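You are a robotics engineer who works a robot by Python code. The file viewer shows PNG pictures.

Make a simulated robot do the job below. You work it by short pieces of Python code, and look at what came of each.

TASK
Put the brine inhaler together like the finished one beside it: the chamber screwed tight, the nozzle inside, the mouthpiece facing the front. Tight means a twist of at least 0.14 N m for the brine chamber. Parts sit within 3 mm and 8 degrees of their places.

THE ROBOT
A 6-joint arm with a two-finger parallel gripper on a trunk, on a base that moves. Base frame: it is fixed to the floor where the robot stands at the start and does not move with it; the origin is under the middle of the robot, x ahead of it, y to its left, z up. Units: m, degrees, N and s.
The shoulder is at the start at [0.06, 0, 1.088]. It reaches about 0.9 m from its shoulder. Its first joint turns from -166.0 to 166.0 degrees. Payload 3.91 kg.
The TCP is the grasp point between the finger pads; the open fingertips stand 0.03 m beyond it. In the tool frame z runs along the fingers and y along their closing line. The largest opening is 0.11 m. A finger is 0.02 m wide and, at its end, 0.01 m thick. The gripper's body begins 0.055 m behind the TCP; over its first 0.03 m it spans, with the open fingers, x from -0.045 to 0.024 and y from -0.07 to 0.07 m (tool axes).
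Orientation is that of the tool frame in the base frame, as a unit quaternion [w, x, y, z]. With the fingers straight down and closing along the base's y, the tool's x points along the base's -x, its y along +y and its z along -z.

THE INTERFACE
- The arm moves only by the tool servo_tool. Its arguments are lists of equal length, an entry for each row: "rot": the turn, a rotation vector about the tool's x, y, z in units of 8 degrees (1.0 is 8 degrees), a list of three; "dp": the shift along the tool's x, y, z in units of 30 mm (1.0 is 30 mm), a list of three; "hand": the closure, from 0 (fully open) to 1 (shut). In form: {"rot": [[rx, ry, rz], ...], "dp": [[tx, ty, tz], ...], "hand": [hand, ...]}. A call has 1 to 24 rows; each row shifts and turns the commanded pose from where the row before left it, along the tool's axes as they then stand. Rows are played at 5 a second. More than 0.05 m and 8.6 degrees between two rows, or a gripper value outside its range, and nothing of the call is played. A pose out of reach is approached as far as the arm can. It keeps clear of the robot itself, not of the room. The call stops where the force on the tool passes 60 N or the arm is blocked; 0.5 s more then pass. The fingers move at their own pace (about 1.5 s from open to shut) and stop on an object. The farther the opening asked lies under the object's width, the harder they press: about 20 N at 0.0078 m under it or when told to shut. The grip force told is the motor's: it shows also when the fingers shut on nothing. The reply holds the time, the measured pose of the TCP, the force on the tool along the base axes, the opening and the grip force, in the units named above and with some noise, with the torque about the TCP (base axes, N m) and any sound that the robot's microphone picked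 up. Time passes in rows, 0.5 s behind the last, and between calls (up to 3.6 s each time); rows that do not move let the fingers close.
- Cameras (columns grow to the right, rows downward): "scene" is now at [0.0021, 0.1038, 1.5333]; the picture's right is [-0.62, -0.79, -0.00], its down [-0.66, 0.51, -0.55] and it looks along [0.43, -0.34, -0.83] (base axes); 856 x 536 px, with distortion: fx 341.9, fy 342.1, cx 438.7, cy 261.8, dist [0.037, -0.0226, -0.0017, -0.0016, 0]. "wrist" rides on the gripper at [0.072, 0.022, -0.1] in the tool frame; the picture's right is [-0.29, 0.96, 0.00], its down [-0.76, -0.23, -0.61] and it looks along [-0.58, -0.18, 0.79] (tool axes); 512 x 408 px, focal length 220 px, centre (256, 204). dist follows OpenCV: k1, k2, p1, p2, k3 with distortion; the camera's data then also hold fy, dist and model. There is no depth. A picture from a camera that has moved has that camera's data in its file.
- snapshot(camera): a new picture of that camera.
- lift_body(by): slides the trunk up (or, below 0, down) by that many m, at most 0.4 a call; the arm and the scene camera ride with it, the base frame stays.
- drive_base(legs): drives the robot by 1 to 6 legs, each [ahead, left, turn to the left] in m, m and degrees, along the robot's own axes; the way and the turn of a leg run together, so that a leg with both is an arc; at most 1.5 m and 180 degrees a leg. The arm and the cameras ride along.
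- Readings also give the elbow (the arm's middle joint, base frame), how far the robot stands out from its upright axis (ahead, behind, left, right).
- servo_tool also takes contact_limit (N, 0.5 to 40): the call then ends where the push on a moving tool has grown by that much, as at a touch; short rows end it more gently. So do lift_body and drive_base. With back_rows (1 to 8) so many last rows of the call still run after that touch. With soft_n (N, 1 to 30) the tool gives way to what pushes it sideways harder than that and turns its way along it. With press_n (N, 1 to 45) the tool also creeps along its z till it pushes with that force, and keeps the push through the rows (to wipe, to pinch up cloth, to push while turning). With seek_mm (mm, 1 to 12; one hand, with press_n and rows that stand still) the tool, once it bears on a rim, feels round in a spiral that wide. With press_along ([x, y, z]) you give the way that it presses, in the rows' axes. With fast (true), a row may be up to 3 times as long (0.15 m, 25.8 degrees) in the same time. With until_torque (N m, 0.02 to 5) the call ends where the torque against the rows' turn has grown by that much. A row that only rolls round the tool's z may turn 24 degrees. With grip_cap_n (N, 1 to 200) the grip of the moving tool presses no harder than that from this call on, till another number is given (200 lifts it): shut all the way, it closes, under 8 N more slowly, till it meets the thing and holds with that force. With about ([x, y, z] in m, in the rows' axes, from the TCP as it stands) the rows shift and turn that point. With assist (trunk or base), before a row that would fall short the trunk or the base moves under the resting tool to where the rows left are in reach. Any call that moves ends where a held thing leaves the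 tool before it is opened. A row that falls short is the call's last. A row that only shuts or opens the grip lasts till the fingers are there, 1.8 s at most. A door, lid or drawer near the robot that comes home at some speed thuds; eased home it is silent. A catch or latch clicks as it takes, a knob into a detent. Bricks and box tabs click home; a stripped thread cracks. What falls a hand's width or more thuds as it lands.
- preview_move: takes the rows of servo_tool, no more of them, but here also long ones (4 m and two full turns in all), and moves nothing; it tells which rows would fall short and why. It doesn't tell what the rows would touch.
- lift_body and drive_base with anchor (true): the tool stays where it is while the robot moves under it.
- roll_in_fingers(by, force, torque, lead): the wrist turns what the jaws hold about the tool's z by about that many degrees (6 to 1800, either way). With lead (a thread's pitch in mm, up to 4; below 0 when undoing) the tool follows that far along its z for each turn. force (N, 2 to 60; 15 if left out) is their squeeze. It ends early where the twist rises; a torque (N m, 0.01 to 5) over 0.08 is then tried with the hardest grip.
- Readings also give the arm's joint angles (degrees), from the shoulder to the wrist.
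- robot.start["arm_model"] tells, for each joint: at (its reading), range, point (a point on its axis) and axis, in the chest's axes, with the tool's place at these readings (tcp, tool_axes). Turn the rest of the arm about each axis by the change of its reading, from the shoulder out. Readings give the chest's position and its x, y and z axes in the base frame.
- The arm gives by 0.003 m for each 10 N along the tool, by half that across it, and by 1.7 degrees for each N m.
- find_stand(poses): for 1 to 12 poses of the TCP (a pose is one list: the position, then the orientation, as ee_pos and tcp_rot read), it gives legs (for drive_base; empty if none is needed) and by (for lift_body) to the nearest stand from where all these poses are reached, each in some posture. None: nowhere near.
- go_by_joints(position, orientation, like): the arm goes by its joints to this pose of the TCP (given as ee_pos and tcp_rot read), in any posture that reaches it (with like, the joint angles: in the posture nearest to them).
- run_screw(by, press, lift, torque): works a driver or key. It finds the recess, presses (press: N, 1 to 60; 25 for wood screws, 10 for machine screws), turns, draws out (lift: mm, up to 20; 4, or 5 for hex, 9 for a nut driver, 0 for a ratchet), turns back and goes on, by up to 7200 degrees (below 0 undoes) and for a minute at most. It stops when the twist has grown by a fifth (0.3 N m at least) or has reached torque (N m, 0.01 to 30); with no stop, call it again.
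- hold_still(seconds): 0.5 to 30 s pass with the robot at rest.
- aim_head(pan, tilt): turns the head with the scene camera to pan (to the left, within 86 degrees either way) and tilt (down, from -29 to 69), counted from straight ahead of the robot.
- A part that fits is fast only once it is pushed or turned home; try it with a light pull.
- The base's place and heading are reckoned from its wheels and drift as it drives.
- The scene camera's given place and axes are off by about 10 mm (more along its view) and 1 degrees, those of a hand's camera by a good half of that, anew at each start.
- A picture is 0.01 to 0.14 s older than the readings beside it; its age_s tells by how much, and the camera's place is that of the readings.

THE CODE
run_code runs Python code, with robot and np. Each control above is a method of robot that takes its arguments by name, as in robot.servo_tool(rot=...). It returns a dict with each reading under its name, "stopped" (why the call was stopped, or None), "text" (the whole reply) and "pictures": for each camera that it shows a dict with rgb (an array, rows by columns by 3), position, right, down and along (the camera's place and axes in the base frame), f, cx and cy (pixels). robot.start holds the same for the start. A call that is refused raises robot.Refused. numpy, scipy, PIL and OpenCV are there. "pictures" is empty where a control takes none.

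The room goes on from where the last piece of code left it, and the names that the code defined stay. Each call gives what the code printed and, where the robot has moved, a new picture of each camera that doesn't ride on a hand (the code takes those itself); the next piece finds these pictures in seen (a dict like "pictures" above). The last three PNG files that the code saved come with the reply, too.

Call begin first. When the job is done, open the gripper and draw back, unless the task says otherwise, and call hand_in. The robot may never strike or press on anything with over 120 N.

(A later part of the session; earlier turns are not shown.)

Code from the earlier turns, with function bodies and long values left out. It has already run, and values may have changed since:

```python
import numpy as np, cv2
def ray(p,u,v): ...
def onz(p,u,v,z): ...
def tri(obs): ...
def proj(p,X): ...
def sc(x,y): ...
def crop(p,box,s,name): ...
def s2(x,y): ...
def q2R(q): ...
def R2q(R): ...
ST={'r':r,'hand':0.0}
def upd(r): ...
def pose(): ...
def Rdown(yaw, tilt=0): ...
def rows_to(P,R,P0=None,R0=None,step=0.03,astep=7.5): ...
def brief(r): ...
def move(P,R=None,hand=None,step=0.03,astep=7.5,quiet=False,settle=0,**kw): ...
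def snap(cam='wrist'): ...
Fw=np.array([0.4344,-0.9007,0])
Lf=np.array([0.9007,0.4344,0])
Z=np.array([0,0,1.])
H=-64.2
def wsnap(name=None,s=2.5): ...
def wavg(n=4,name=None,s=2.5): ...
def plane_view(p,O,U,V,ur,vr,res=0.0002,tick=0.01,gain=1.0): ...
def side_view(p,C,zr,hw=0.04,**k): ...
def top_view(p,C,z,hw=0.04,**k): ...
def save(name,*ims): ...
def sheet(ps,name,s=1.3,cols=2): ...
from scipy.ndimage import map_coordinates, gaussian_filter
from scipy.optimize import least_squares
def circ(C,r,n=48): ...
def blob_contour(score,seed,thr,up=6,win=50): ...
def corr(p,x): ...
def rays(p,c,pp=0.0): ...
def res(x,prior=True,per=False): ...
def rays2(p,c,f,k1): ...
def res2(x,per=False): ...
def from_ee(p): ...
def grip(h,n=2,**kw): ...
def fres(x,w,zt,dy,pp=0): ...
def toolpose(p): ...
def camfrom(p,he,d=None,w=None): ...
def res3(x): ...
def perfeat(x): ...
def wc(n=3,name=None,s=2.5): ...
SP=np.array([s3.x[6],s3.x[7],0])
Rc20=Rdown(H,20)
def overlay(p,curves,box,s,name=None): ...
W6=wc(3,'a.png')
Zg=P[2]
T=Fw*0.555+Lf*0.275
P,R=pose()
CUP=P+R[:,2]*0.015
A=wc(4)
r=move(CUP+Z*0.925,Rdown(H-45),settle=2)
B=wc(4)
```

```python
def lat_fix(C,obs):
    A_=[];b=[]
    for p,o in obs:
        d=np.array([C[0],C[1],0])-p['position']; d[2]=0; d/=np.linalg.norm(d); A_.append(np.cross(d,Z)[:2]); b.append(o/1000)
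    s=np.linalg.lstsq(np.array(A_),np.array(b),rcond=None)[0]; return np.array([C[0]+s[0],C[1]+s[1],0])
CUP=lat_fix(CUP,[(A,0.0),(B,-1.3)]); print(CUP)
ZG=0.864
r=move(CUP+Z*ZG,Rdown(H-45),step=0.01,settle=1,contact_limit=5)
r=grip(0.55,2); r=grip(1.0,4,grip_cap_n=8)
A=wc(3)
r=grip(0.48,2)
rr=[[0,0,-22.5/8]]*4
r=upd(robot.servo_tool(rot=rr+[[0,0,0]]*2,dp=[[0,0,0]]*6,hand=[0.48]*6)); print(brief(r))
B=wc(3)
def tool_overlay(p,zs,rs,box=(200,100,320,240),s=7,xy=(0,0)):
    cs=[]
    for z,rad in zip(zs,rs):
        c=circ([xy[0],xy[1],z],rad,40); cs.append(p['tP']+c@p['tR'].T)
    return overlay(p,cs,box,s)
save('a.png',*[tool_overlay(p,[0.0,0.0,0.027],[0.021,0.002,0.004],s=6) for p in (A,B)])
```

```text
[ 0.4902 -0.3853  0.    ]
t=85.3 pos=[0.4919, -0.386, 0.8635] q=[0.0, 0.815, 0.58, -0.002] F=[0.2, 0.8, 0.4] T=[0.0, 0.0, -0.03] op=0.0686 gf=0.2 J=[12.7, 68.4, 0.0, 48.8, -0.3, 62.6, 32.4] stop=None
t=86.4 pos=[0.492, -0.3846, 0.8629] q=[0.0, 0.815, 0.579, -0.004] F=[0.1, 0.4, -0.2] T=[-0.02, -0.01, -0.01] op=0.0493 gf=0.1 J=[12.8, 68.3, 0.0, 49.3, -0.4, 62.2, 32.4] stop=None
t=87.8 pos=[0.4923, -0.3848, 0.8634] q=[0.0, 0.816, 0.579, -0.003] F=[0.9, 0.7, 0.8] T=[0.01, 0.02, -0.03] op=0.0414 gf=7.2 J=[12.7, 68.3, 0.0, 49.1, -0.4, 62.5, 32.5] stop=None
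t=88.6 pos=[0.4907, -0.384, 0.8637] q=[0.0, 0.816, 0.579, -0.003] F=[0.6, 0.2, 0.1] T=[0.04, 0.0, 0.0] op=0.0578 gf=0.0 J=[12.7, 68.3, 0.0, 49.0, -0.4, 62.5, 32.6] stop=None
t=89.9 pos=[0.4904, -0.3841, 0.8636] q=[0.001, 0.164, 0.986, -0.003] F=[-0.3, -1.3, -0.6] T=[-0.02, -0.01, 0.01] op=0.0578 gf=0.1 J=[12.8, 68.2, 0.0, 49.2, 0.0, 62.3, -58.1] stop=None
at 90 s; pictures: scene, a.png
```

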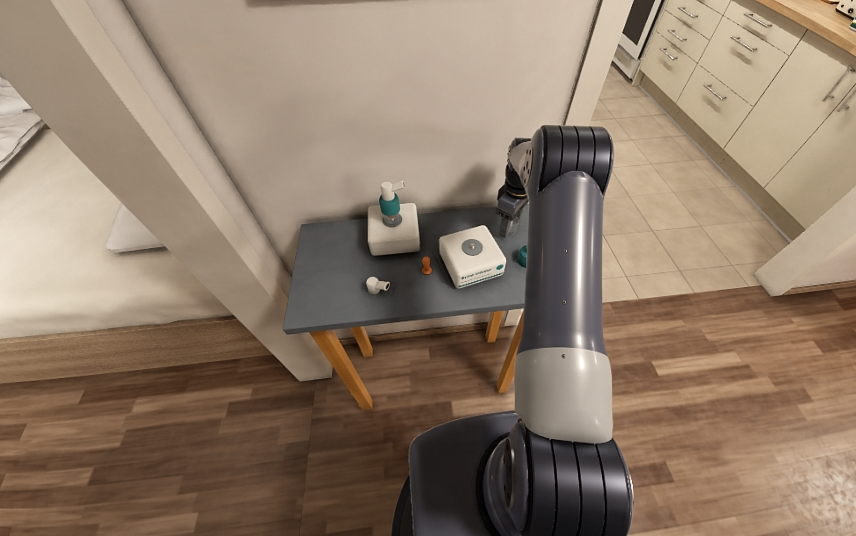

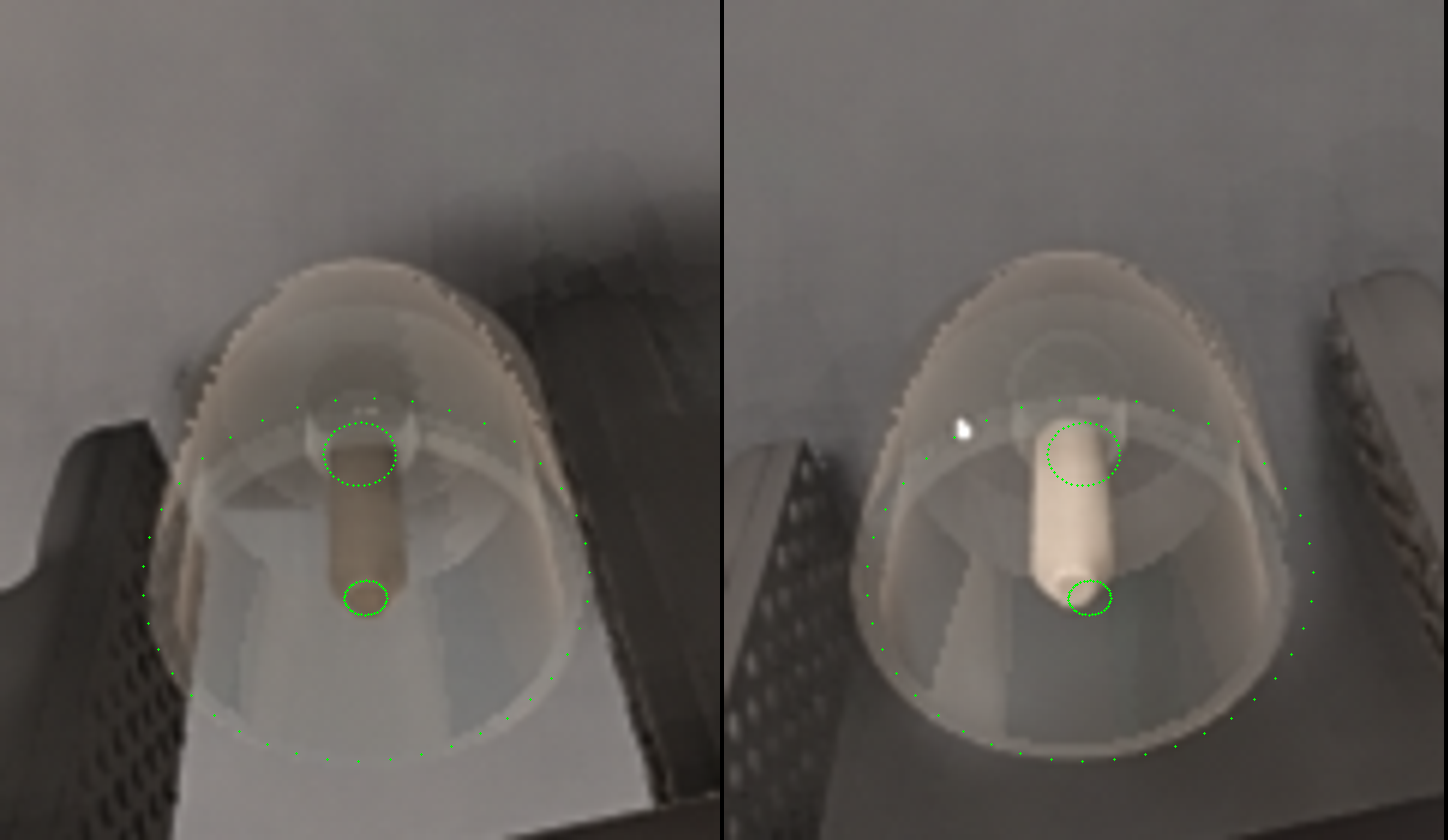

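```python
r=grip(0.57,2); r=grip(1.0,4,grip_cap_n=20)
A=wc(3); P,R=pose(); Zc=P[2]; print('grip z',Zc)
r=move(P+Z*0.105,R,step=0.02,quiet=True)
r=move(SP+Z*(Zc+0.105),Rdown(H+45),step=0.02,settle=2)
B=wc(4)
save('a.png',*[tool_overlay(p,[0.0,0.0,0.027],[0.021,0.002,0.004],s=5,box=(195,90,325,240)) for p in (A,B)])
```

```text
t=92.1 pos=[0.491, -0.3851, 0.8623] q=[0.001, 0.165, 0.986, -0.003] F=[0.1, -0.1, 0.7] T=[-0.01, -0.01, 0.0] op=0.0515 gf=0.0 J=[12.8, 68.1, 0.0, 49.5, -0.1, 61.9, -58.0] stop=None
t=93.2 pos=[0.4913, -0.3845, 0.8636] q=[0.0, 0.166, 0.986, -0.002] F=[0.4, -1.1, -0.2] T=[0.01, -0.01, -0.02] op=0.0413 gf=20.2 J=[12.8, 68.3, 0.0, 49.1, -0.1, 62.4, -58.0] stop=None
grip z 0.8636
t=97.1 pos=[0.5633, -0.2386, 0.9692] q=[0.0, 0.166, 0.986, -0.002] F=[1.0, 0.2, -1.0] T=[0.0, 0.03, 0.0] op=0.0413 gf=19.9 J=[0.8, 42.7, 0.0, 78.7, -0.2, 58.4, -46.0] stop=None
at 97 s; pictures: scene, a.png
```

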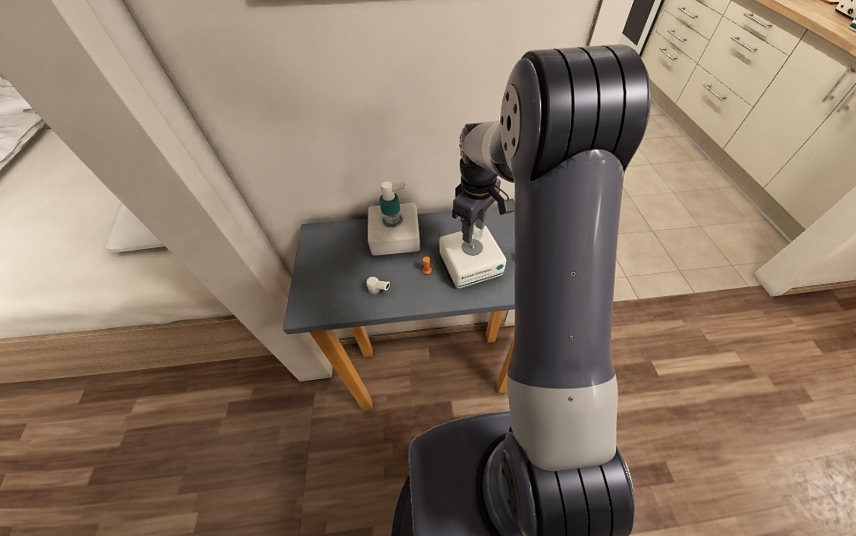

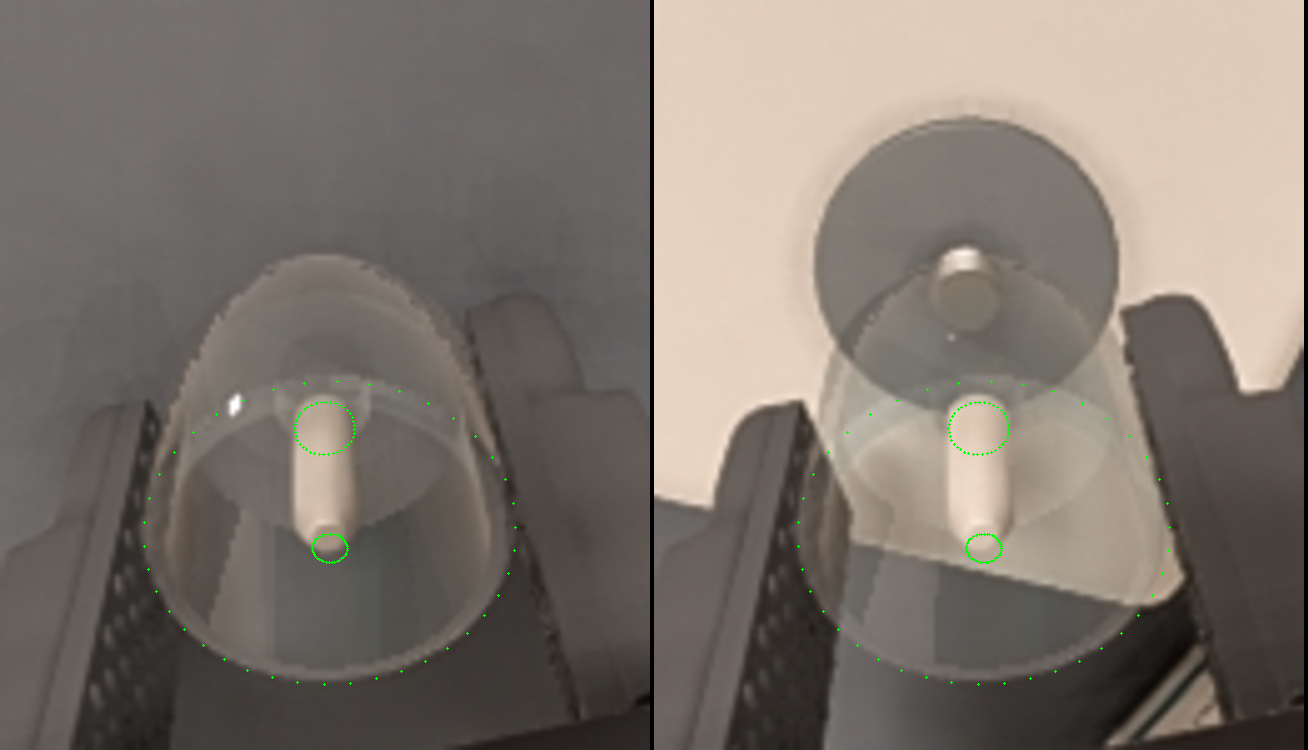

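```python
def edge_fit(p,C,z,rad,angs,chan=None,sign=0,span=0.004,verbose=True):
    # radial edge search around a horizontal circle; angs measured from the direction toward the camera
    img=p['rgb'].astype(float); g=img.mean(2) if chan is None else chan(img)
    d=p['position'][:2]-np.array(C[:2]); a0=np.arctan2(d[1],d[0])
    ts=np.arange(-span,span,0.0001); pts=[]
    for a in np.radians(angs):
        u=np.array([np.cos(a+a0),np.sin(a+a0),0]); X=np.array([C[0],C[1],z])+(rad+ts)[:,None]*u
        uv=proj(p,X); prof=map_coordinates(g,[uv[:,1],uv[:,0]],order=3,mode='nearest'); dp=np.gradient(gaussian_filter(prof,2))
        k=np.argmax(dp*sign if sign else np.abs(dp)); pts.append(X[k,:2])
    pts=np.array(pts)
    s=least_squares(lambda c:np.linalg.norm(pts-c,axis=1)-rad,np.array(C[:2]),loss='soft_l1',f_scale=0.0002,x_scale=0.001)
    s2=least_squares(lambda c:np.linalg.norm(pts-c[:2],axis=1)-c[2],np.r_[C[:2],rad],loss='soft_l1',f_scale=0.0002,x_scale=0.001)
    c=np.array([s2.x[0],s2.x[1],z])
    if verbose: print('centre',s2.x[:2],'r',round(s2.x[2],5),'res',round(np.median(np.abs(s2.fun))*1000,2),'in tool',p['tR'].T@(c-p['tP'])*1000)
    return c
c=edge_fit(B,SP,0.8915,0.0261,np.arange(-130,131,5),sign=1)
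r=move(SP+Z*0.951,Rdown(H+100),step=0.01,settle=2)
B=wc(4)
c=edge_fit(B,SP,0.8915,0.0261,np.arange(-100,101,5),sign=1)
save('a.png',tool_overlay(B,[0.0,0.0426,0.049],[0.021,0.0065,0.005],s=7,box=(195,90,325,240)))
```

```text
centre [ 0.5624 -0.2387] r 0.02585 res 0.08 in tool [ 0.6017 -0.8703 77.5475]
t=99.2 pos=[0.5627, -0.2377, 0.9491] q=[0.001, -0.306, 0.952, 0.004] F=[0.4, -0.1, -0.3] T=[0.01, 0.0, 0.0] op=0.0413 gf=19.6 J=[1.0, 44.8, 0.0, 79.0, 0.1, 56.6, -100.8] stop=None
centre [ 0.5621 -0.2383] r 0.02558 res 0.1 in tool [ 1.7303 -0.6969 57.5852]
at 99 s; pictures: scene, a.png
```

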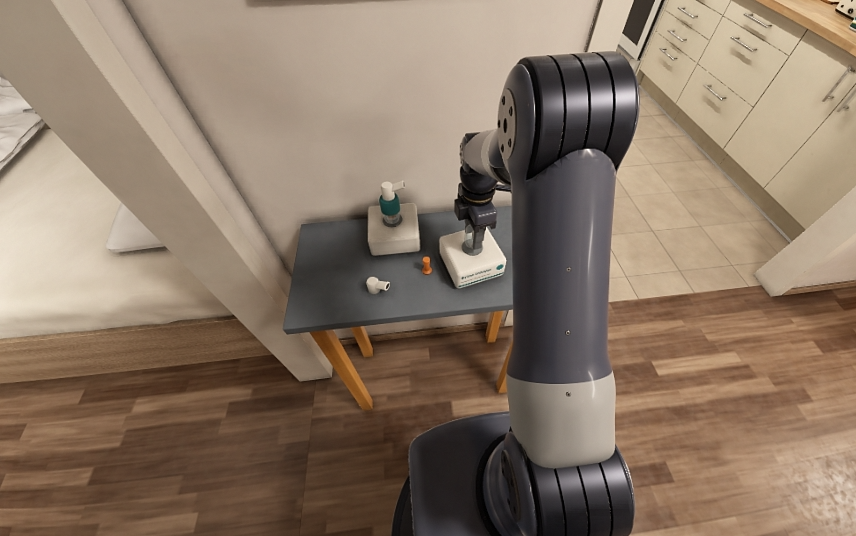

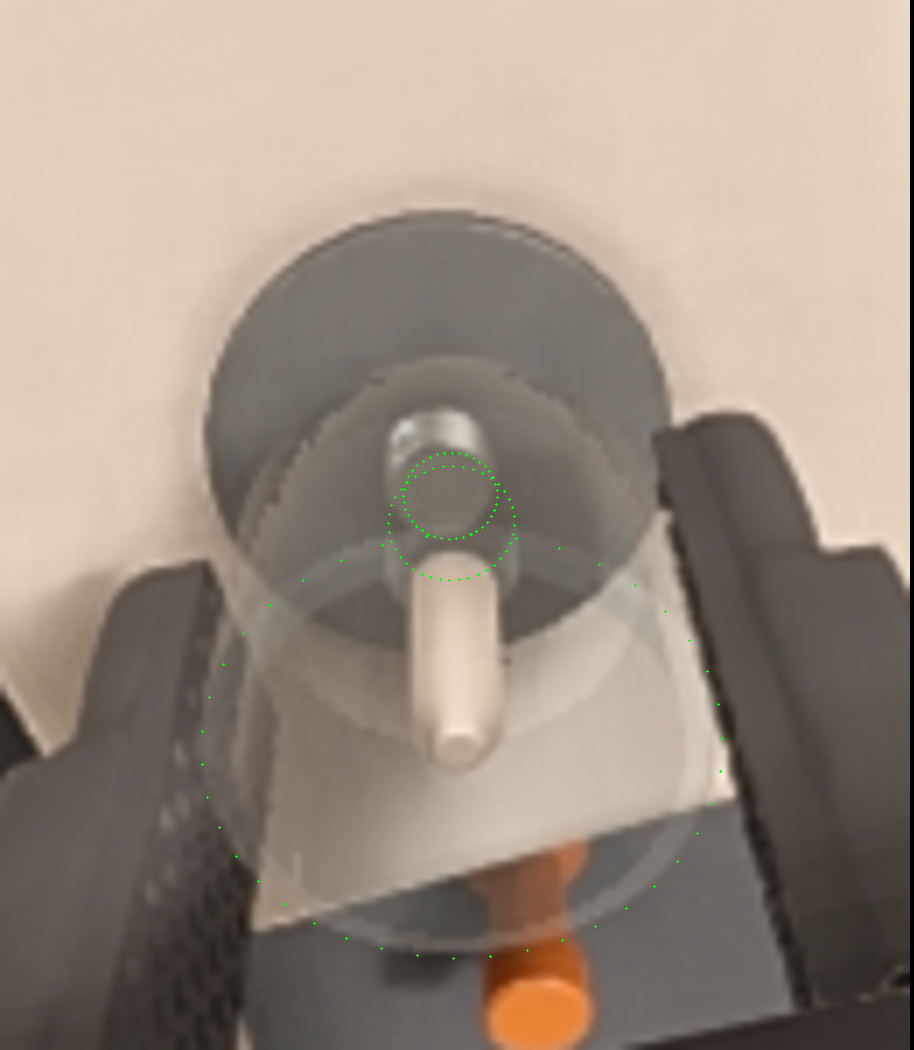

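```python
def rel(d=(0,0,0),rot=(0,0,0),n=1,still=0,hand=None,show=True,**kw):
    if hand is None: hand=ST['hand']
    ST['hand']=hand
    dp=[(np.array(d,float)/30/n).tolist()]*n+[[0,0,0]]*still; ro=[(np.array(rot,float)/8/n).tolist()]*n+[[0,0,0]]*still
    r=upd(robot.servo_tool(rot=ro,dp=dp,hand=[hand]*len(dp),**kw))
    if show:
        print(brief(r))
        for l in extra(r): print('   ',l)
    return r
STD=('time_s','ee_pos','tcp_rot','wrist_force','wrist_torque','opening','gripper_force','joint angles','elbow','trunk travel','robot x','stands out','chest ','head pan','joints allow','stopped in')
def extra(r): return [l for l in r['text'].split('\n') if not l.startswith(STD)]
r=rel((1.1,-0.7,0),still=2)
B=wc(3); c=edge_fit(B,SP,0.8915,0.0261,np.arange(-100,101,5),sign=1)
r=rel((0,0,16),n=16,contact_limit=3)
B=wc(3); c=edge_fit(B,SP,0.8915,0.0261,np.arange(-80,81,5),sign=1)
save('a.png',tool_overlay(B,[0.0426],[0.0065],s=7,box=(195,100,325,240)))
```

```text
t=100.1 pos=[0.5622, -0.2399, 0.9503] q=[0.0, -0.305, 0.952, 0.004] F=[0.0, 0.0, -1.0] T=[0.01, 0.02, 0.02] op=0.0413 gf=20.4 J=[1.1, 44.8, 0.0, 78.8, 0.1, 56.8, -100.9] stop=None
    mean force: [-0.08, -0.21, -0.71]
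centre [ 0.5629 -0.2387] r 0.02563 res 0.09 in tool [-0.1856 -0.1747 58.7455]
t=102.8 pos=[0.5629, -0.2392, 0.9406] q=[0.001, -0.305, 0.952, 0.002] F=[1.8, 2.1, -2.1] T=[0.01, -0.05, 0.01] op=0.0413 gf=19.8 J=[1.1, 45.6, 0.0, 79.2, 0.2, 55.4, -100.9] stop=stopped in row 11: the force on the tool changed by as much as was asked; the commanded pose now lies on the row's line, as far along as the tool got
centre [ 0.5626 -0.239 ] r 0.02568 res 0.05 in tool [ 1.0155 -0.0919 50.2148]
at 103 s; pictures: scene, a.png
```

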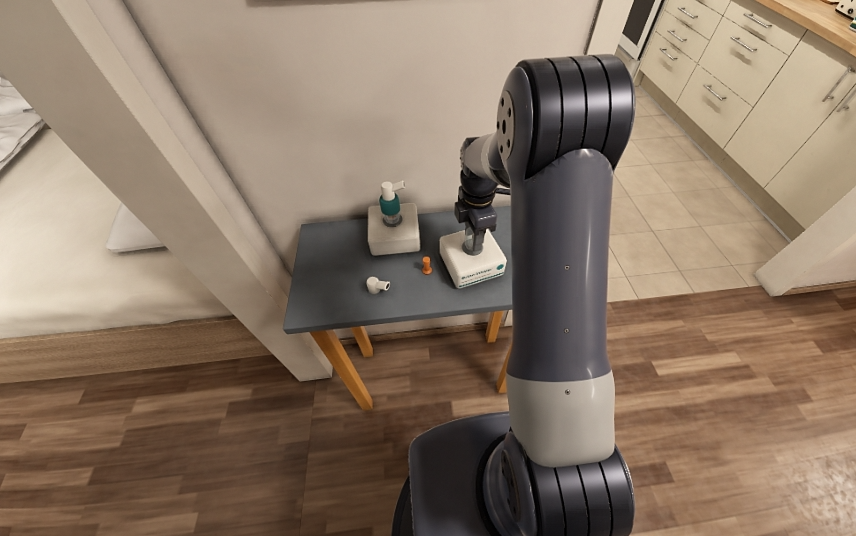

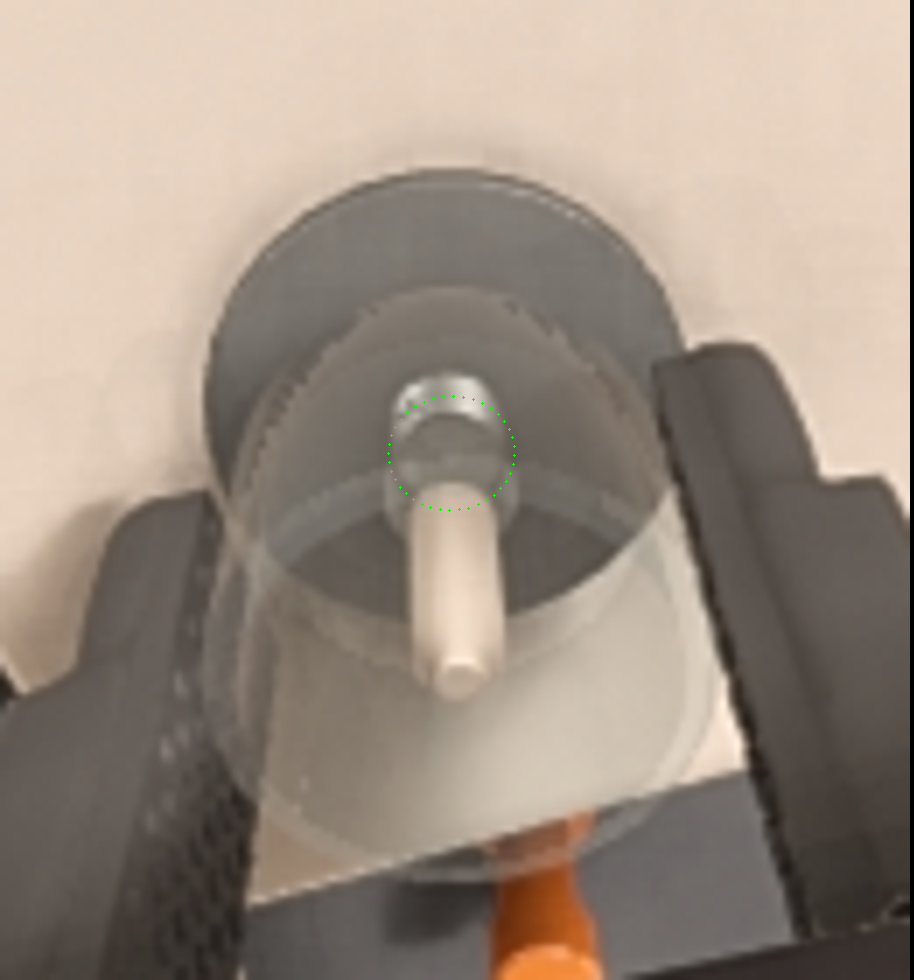

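```python
r=upd(robot.hold_still(seconds=1)); print(brief(r),extra(r))
r=rel(rot=(0,0,90),n=9,still=2,press_n=4,until_torque=0.1)
r=rel(rot=(0,0,90),n=9,still=2,press_n=4,until_torque=0.1)
B=wc(3); c=edge_fit(B,SP,0.8915,0.0261,np.arange(-80,81,5),sign=1)
save('a.png',tool_overlay(B,[0.0426],[0.0065],s=7,box=(195,100,325,240)))
```

```text
t=103.8 pos=[0.5629, -0.2393, 0.9406] q=[0.001, -0.305, 0.952, 0.003] F=[0.3, 5.2, -0.3] T=[-0.26, -0.15, 0.0] op=0.0413 gf=19.6 J=[1.1, 45.7, 0.0, 79.2, 0.2, 55.4, -100.9] stop=None ['mean force: [0.24, 3.46, -0.59]']
t=106.2 pos=[0.5628, -0.2395, 0.9402] q=[0.001, 0.455, 0.891, 0.003] F=[0.9, 2.0, 3.7] T=[0.0, -0.04, 0.0] op=0.0413 gf=19.6 J=[1.2, 45.6, 0.0, 79.4, 0.4, 55.0, -11.5] stop=None
    mean force: [1.26, 1.07, 3.17]
t=108.6 pos=[0.563, -0.2375, 0.9402] q=[-0.001, 0.953, 0.304, 0.002] F=[1.2, 1.3, 2.1] T=[-0.23, -0.09, 0.03] op=0.0413 gf=20.1 J=[1.2, 45.7, 0.0, 79.4, 0.2, 55.0, 79.0] stop=None
    mean force: [0.48, 2.25, 3.28]
centre [ 0.5633 -0.2375] r 0.0259 res 0.1 in tool [ 0.5467  0.0487 48.7724]
at 109 s; pictures: scene, a.png
```

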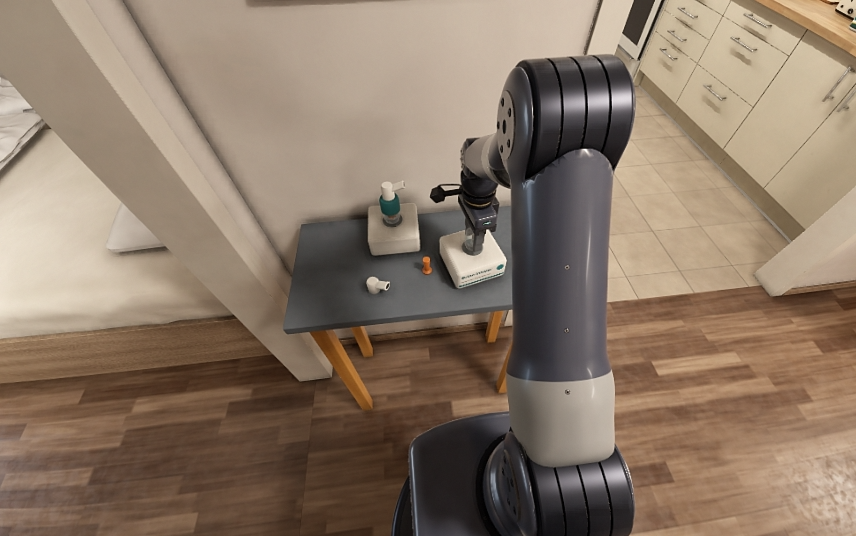

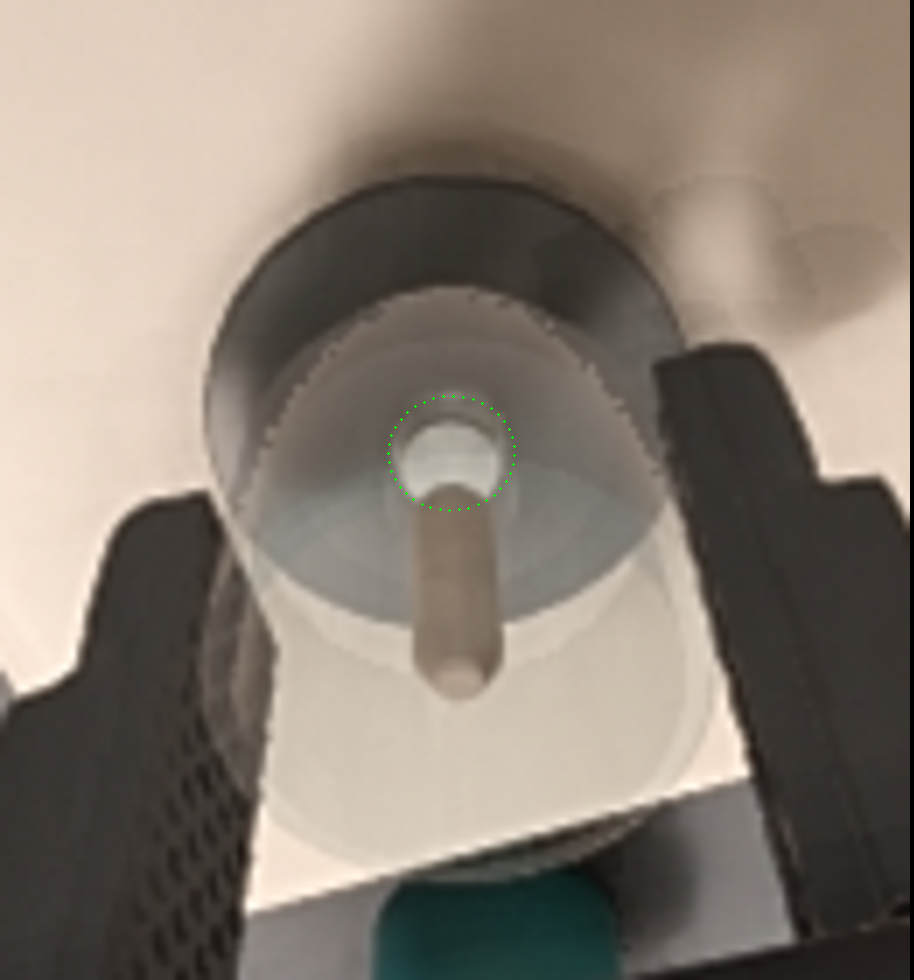

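```python
r=rel(rot=(0,0,60),n=6,still=2,press_n=4,until_torque=0.1)
B1=wc(3); c=edge_fit(B1,SP,0.8915,0.0261,np.arange(-80,81,5),sign=1)
r=rel((0,0,-2.2),n=4,still=3)
B2=wc(3); c=edge_fit(B2,SP,0.8915,0.0261,np.arange(-80,81,5),sign=1)
save('a.png',*[tool_overlay(b,[0.0426],[0.0065],s=5,box=(195,100,325,240)) for b in (B1,B2)])
```

```text
t=110.4 pos=[0.563, -0.2372, 0.9399] q=[-0.001, 0.978, -0.209, 0.001] F=[-2.1, 3.5, 3.8] T=[-0.06, 0.01, 0.05] op=0.0413 gf=20.8 J=[1.1, 45.7, 0.0, 79.4, 0.1, 54.9, 138.8] stop=None
    mean force: [-1.17, 3.11, 3.54]
centre [ 0.5634 -0.2381] r 0.02591 res 0.09 in tool [ 0.684   0.0361 48.82  ]
t=111.9 pos=[0.563, -0.2372, 0.9399] q=[-0.001, 0.978, -0.209, 0.001] F=[-0.4, 3.7, -1.7] T=[-0.27, -0.02, -0.02] op=0.0413 gf=20.2 J=[1.1, 45.6, 0.0, 79.5, 0.2, 54.9, 138.8] stop=None
    mean force: [0.33, 3.47, -1.07]
centre [ 0.5635 -0.2381] r 0.02587 res 0.09 in tool [ 0.7167  0.0471 48.82  ]
at 112 s; pictures: scene, a.png
```

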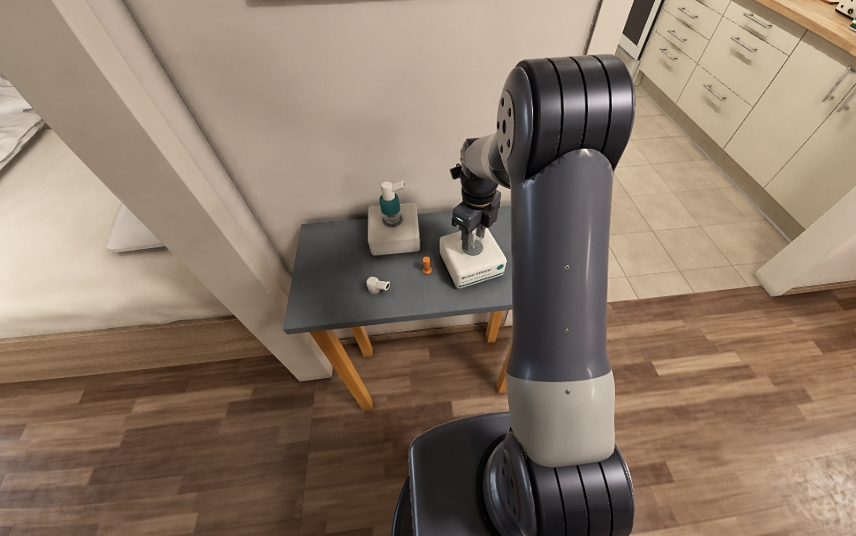

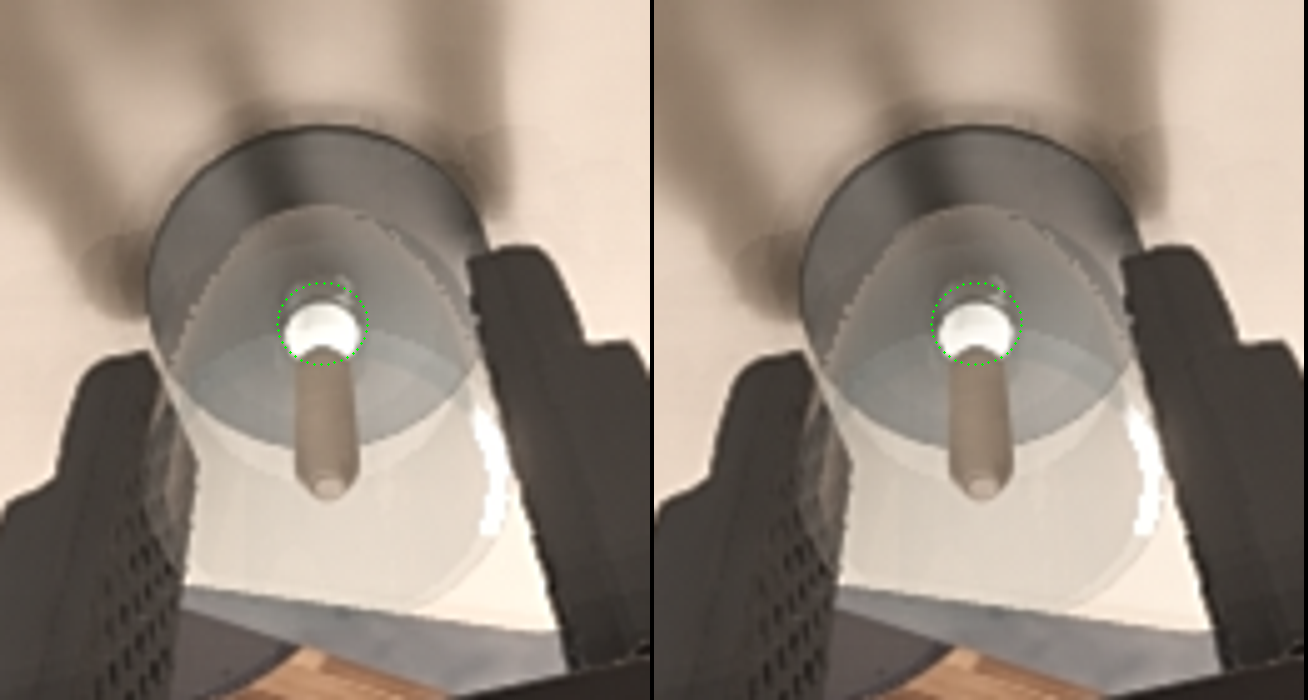

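```python
def relw(dw,**k):
    P,R=pose(); return rel(R.T@np.array(dw,float),**k)
r=relw((0,0.5,1.5),n=3,still=4)
B2=wc(3); c=edge_fit(B2,SP,0.8915,0.0261,np.arange(-80,81,5),sign=1)
```

```text
t=113.4 pos=[0.563, -0.2372, 0.9399] q=[0.0, 0.978, -0.209, 0.0] F=[-1.9, -0.1, -7.4] T=[-0.09, 0.01, -0.05] op=0.0413 gf=19.4 J=[1.0, 45.5, 0.0, 79.6, 0.0, 54.8, 138.9] stop=None
    mean force: [-1.71, 0.09, -6.68]
centre [ 0.5635 -0.2382] r 0.02577 res 0.09 in tool [ 0.8524  0.0131 48.8255]
at 113 s; pictures: scene
```

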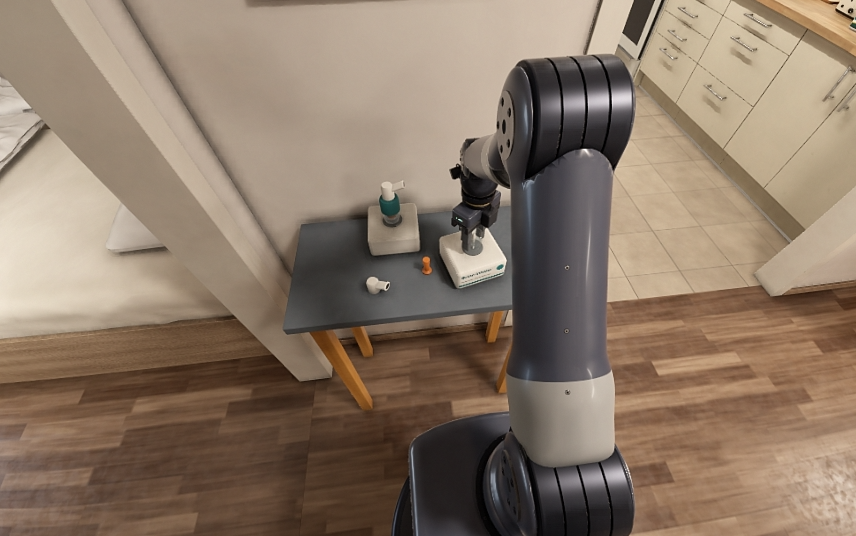

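```python
r=relw((-0.2,0,-1.6),n=2,still=3)
def stroke(deg=240,openh=0.52,press=4,ut=0.08,cap=20):
    grip_q(openh)
    n=int(np.ceil(deg/20))
    rel(rot=(0,0,-deg),n=n,still=1,show=False)
    grip_q(1.0,grip_cap_n=cap)
    z0=ST['r']['ee_pos'][2]; j0=ST['r']['joint angles'][6]
    r=rel(rot=(0,0,deg),n=min(22,int(np.ceil(deg/11))),still=2,press_n=press,until_torque=ut)
    print('   dz',round((r['ee_pos'][2]-z0)*1000,2),'turn',round(r['joint angles'][6]-j0,1))
    return r
def grip_q(h,n=3,**kw):
    ST['hand']=h
    return upd(robot.servo_tool(rot=[[0,0,0]]*n,dp=[[0,0,0]]*n,hand=[h]*n,**kw))
r=stroke()
B2=wc(3); c=edge_fit(B2,SP,0.8915,0.0261,np.arange(-80,81,5),sign=1)
if not r['stopped']:
    r=stroke()
    B3=wc(3); c=edge_fit(B3,SP,0.8915,0.0261,np.arange(-80,81,5),sign=1)
    save('a.png',*[tool_overlay(b,[0.0426],[0.0065],s=5,box=(195,100,325,240)) for b in (B2,B3)])
```

```text
t=114.5 pos=[0.563, -0.2372, 0.9399] q=[0.0, 0.978, -0.209, 0.0] F=[-1.9, 0.0, -1.3] T=[-0.06, 0.0, -0.04] op=0.0413 gf=19.4 J=[1.0, 45.6, 0.0, 79.6, 0.0, 54.8, 138.9] stop=None
    mean force: [-2.33, -0.06, -1.93]
t=124.6 pos=[0.5626, -0.2386, 0.9406] q=[0.0, 0.977, -0.212, 0.001] F=[0.8, -2.2, 4.1] T=[-0.25, -0.03, 0.03] op=0.0411 gf=20.1 J=[1.0, 45.7, 0.0, 79.6, 0.1, 54.5, 139.2] stop=None
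    mean force: [1.12, -1.68, 2.82]
   dz 0.6 turn 239.9
centre [ 0.563 -0.239] r 0.02583 res 0.09 in tool [-0.1919 -0.1494 48.1259]
t=134.6 pos=[0.5615, -0.2389, 0.9358] q=[-0.001, 0.977, -0.215, 0.003] F=[2.1, 1.1, 4.0] T=[-0.01, -0.02, 0.04] op=0.0415 gf=20.0 J=[1.2, 46.1, 0.0, 79.8, 0.3, 54.0, 139.1] stop=None
    mean force: [1.73, 0.25, 3.88]
   dz -0.5 turn 240.3
centre [ 0.5617 -0.2388] r 0.02568 res 0.06 in tool [ 0.5338  0.039  43.9736]
at 135 s; pictures: scene, a.png
```

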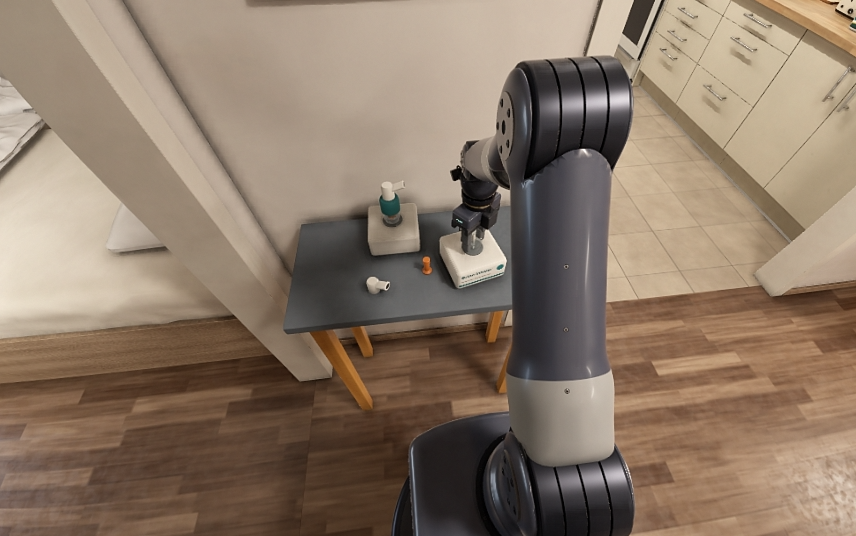

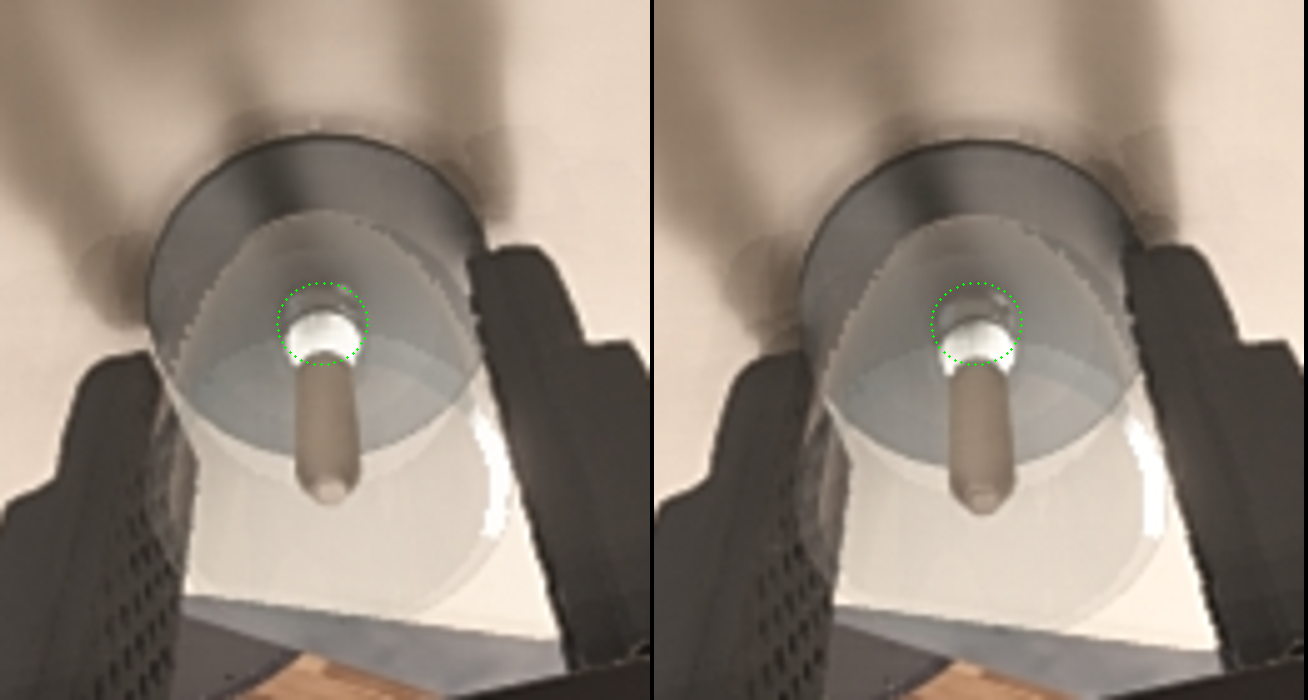

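```python
def stroke(deg=240,openh=0.52,press=4,ut=0.08,cap=20,up=1.4):
    grip_q(openh)
    n=int(np.ceil(deg/20))
    rel((0,0,-up),rot=(0,0,0),n=1,show=False)
    back=ST['r']['joint angles'][6]+100
    rel(rot=(0,0,-back),n=int(np.ceil(abs(back)/20)),still=1,show=False)
    grip_q(1.0,grip_cap_n=cap)
    z0=ST['r']['ee_pos'][2]; j0=ST['r']['joint angles'][6]
    r=rel(rot=(0,0,deg),n=min(22,int(np.ceil(deg/11))),still=2,press_n=press,until_torque=ut)
    print('   dz',round((r['ee_pos'][2]-z0)*1000,2),'turn',round(r['joint angles'][6]-j0,1))
    return r
BS=[]
for k in range(3):
    r=stroke()
    b=wc(3); BS.append(b); c=edge_fit(b,SP,0.8915,0.0261,np.arange(-80,81,5),sign=1)
    if r['stopped']: break
save('a.png',*[tool_overlay(b,[0.0426],[0.0065],s=4,box=(195,100,325,240)) for b in BS])
```

```text
t=146.0 pos=[0.5624, -0.2388, 0.932] q=[0.0, 0.975, -0.221, 0.001] F=[1.6, 0.5, 3.4] T=[0.0, 0.0, 0.02] op=0.0412 gf=19.8 J=[1.2, 46.4, 0.0, 79.8, 0.4, 53.7, 139.9] stop=None
    mean force: [1.44, 0.81, 3.72]
   dz -1.6 turn 239.7
centre [ 0.5626 -0.2383] r 0.02581 res 0.06 in tool [ 0.5563  0.0969 40.7338]
t=154.8 pos=[0.5621, -0.2392, 0.9311] q=[0.0, 0.564, 0.826, 0.002] F=[2.0, 1.3, 0.0] T=[-0.04, -0.03, -0.14] op=0.0415 gf=19.7 J=[1.2, 46.5, 0.0, 79.7, 0.4, 53.7, 3.1] stop=stopped in row 11: the torque grew by the amount asked; the commanded pose is now the measured one
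   dz -0.8 turn 102.7
centre [ 0.5618 -0.2381] r 0.02573 res 0.05 in tool [ 0.8389 -0.0666 39.9957]
at 155 s; pictures: scene, a.png
```

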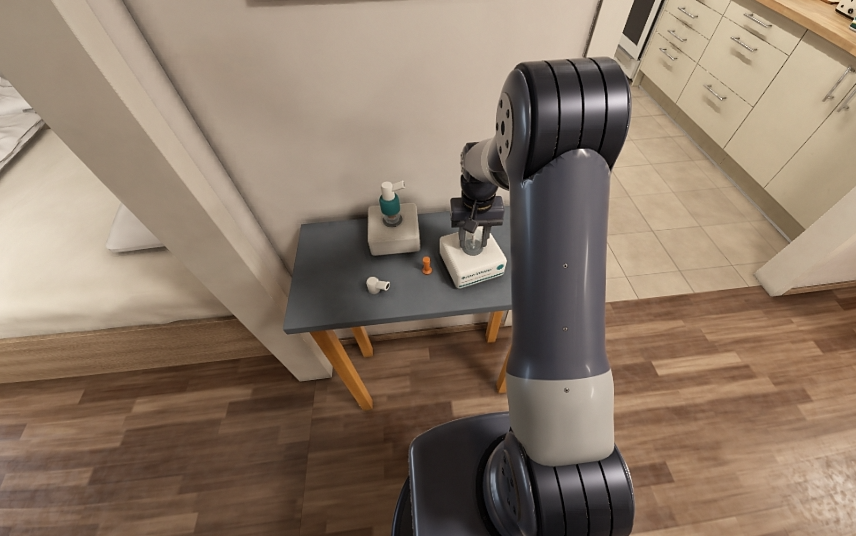

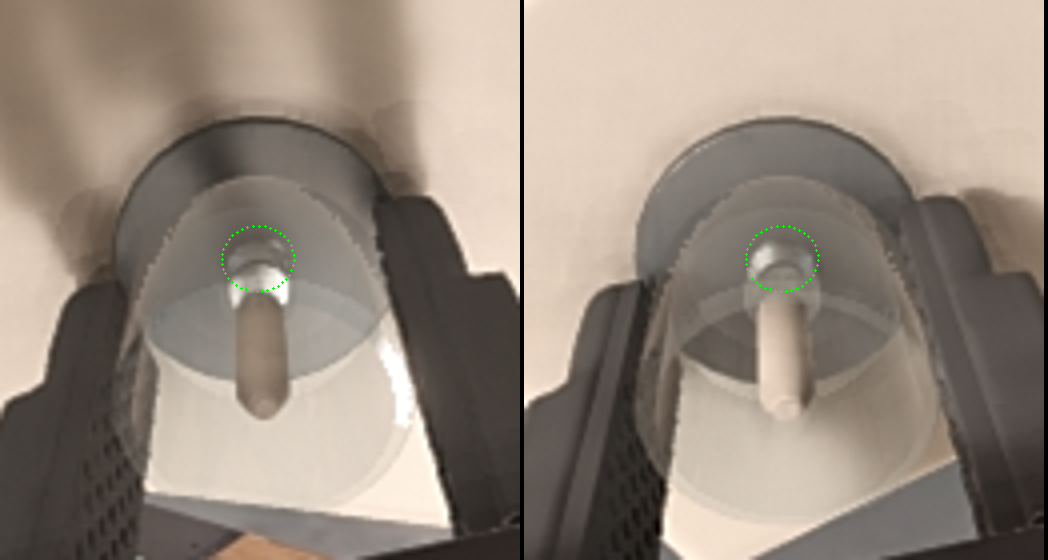

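```python
def tq(n=4):
    T=[];F=[]
    for _ in range(n):
        r=upd(robot.hold_still(seconds=0.5)); T.append(r['wrist_torque']);F.append(r['wrist_force'])
    return np.mean(T,0),np.mean(F,0)
print(tq())
r=rel((0,0,2.5),n=2,still=1)
for k in range(12):
    r=rel(rot=(0,0,1.5),n=2,still=1,show=False)
    T,F=tq(3); print(k,ST['r']['joint angles'][6],T,F,extra(r)[:1] if 'sound' in r['text'] else '')
    if T[2]>0.13: break
```

```text
(array([-0.035 ,  0.0125, -0.1275]), array([ 1.925,  0.325, -0.025]))
t=157.5 pos=[0.5621, -0.2392, 0.9311] q=[0.0, 0.564, 0.826, 0.002] F=[1.7, 0.4, 7.5] T=[0.08, 0.02, -0.14] op=0.0415 gf=20.5 J=[1.2, 46.6, 0.0, 79.6, 0.4, 53.8, 3.0] stop=None
0 4.0 [ 0.0633 -0.0033  0.1367] [1.4333 0.7667 6.1667]
at 160 s; pictures: scene
```

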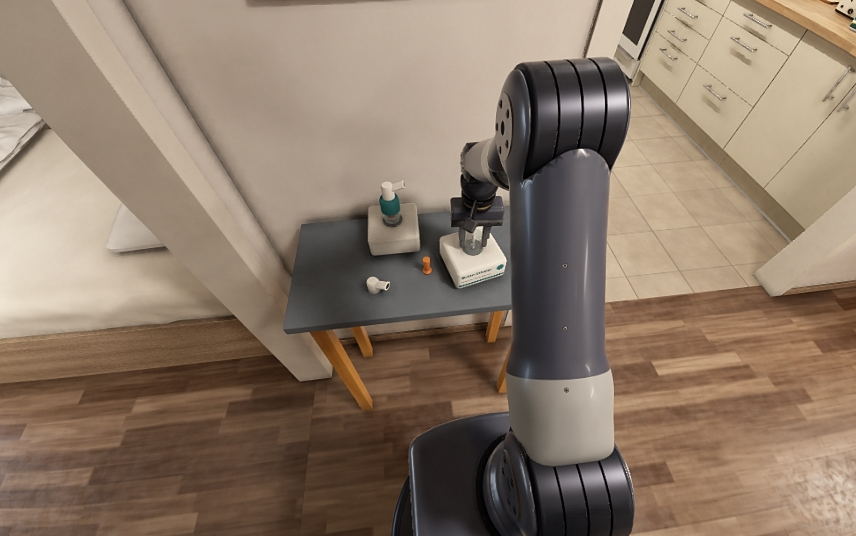

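```python
Bq=wc(3)
for k in range(14):
    r=rel(rot=(0,0,1.0),n=2,still=1,show=False)
    T,F=tq(4); print(k,ST['r']['joint angles'][6],T,F,[l for l in extra(r) if 'mean force' not in l])
    if T[2]>0.205: break
Bq2=wc(3)
save('a.png',*[top_view(b,SP,0.889,hw=0.10,res=0.0003) for b in (Bq,Bq2)])
```

```text
0 4.9 [ 0.0625 -0.02    0.085 ] [-0.25  -0.85   6.425] []
1 5.7 [ 0.015  -0.0525  0.1025] [1.75 0.85 6.2 ] []
2 6.5 [ 0.03   -0.03    0.1025] [1.525 0.375 5.925] []
3 7.4 [ 0.01 -0.03  0.11] [2.05 0.7  5.8 ] []
4 8.4 [0.0325 0.     0.14  ] [1.8  0.3  6.35] []
5 9.6 [ 0.025  -0.03    0.1525] [1.95 0.35 6.05] []
6 10.4 [ 0.0225 -0.04    0.1675] [1.75  0.2   5.825] []
7 11.7 [ 0.0125 -0.0325  0.1675] [1.225 0.3   6.45 ] []
8 12.5 [0.0225 0.01   0.195 ] [1.2   0.25  6.425] []
9 13.7 [-0.0325 -0.04    0.165 ] [-0.55  -0.55   4.025] []
10 14.6 [-0.07   -0.0325  0.1575] [-0.425 -0.475  3.65 ] []
11 15.6 [-0.1125 -0.0675  0.24  ] [-1.05  -0.2    4.125] []
at 192 s; pictures: scene, a.png
```

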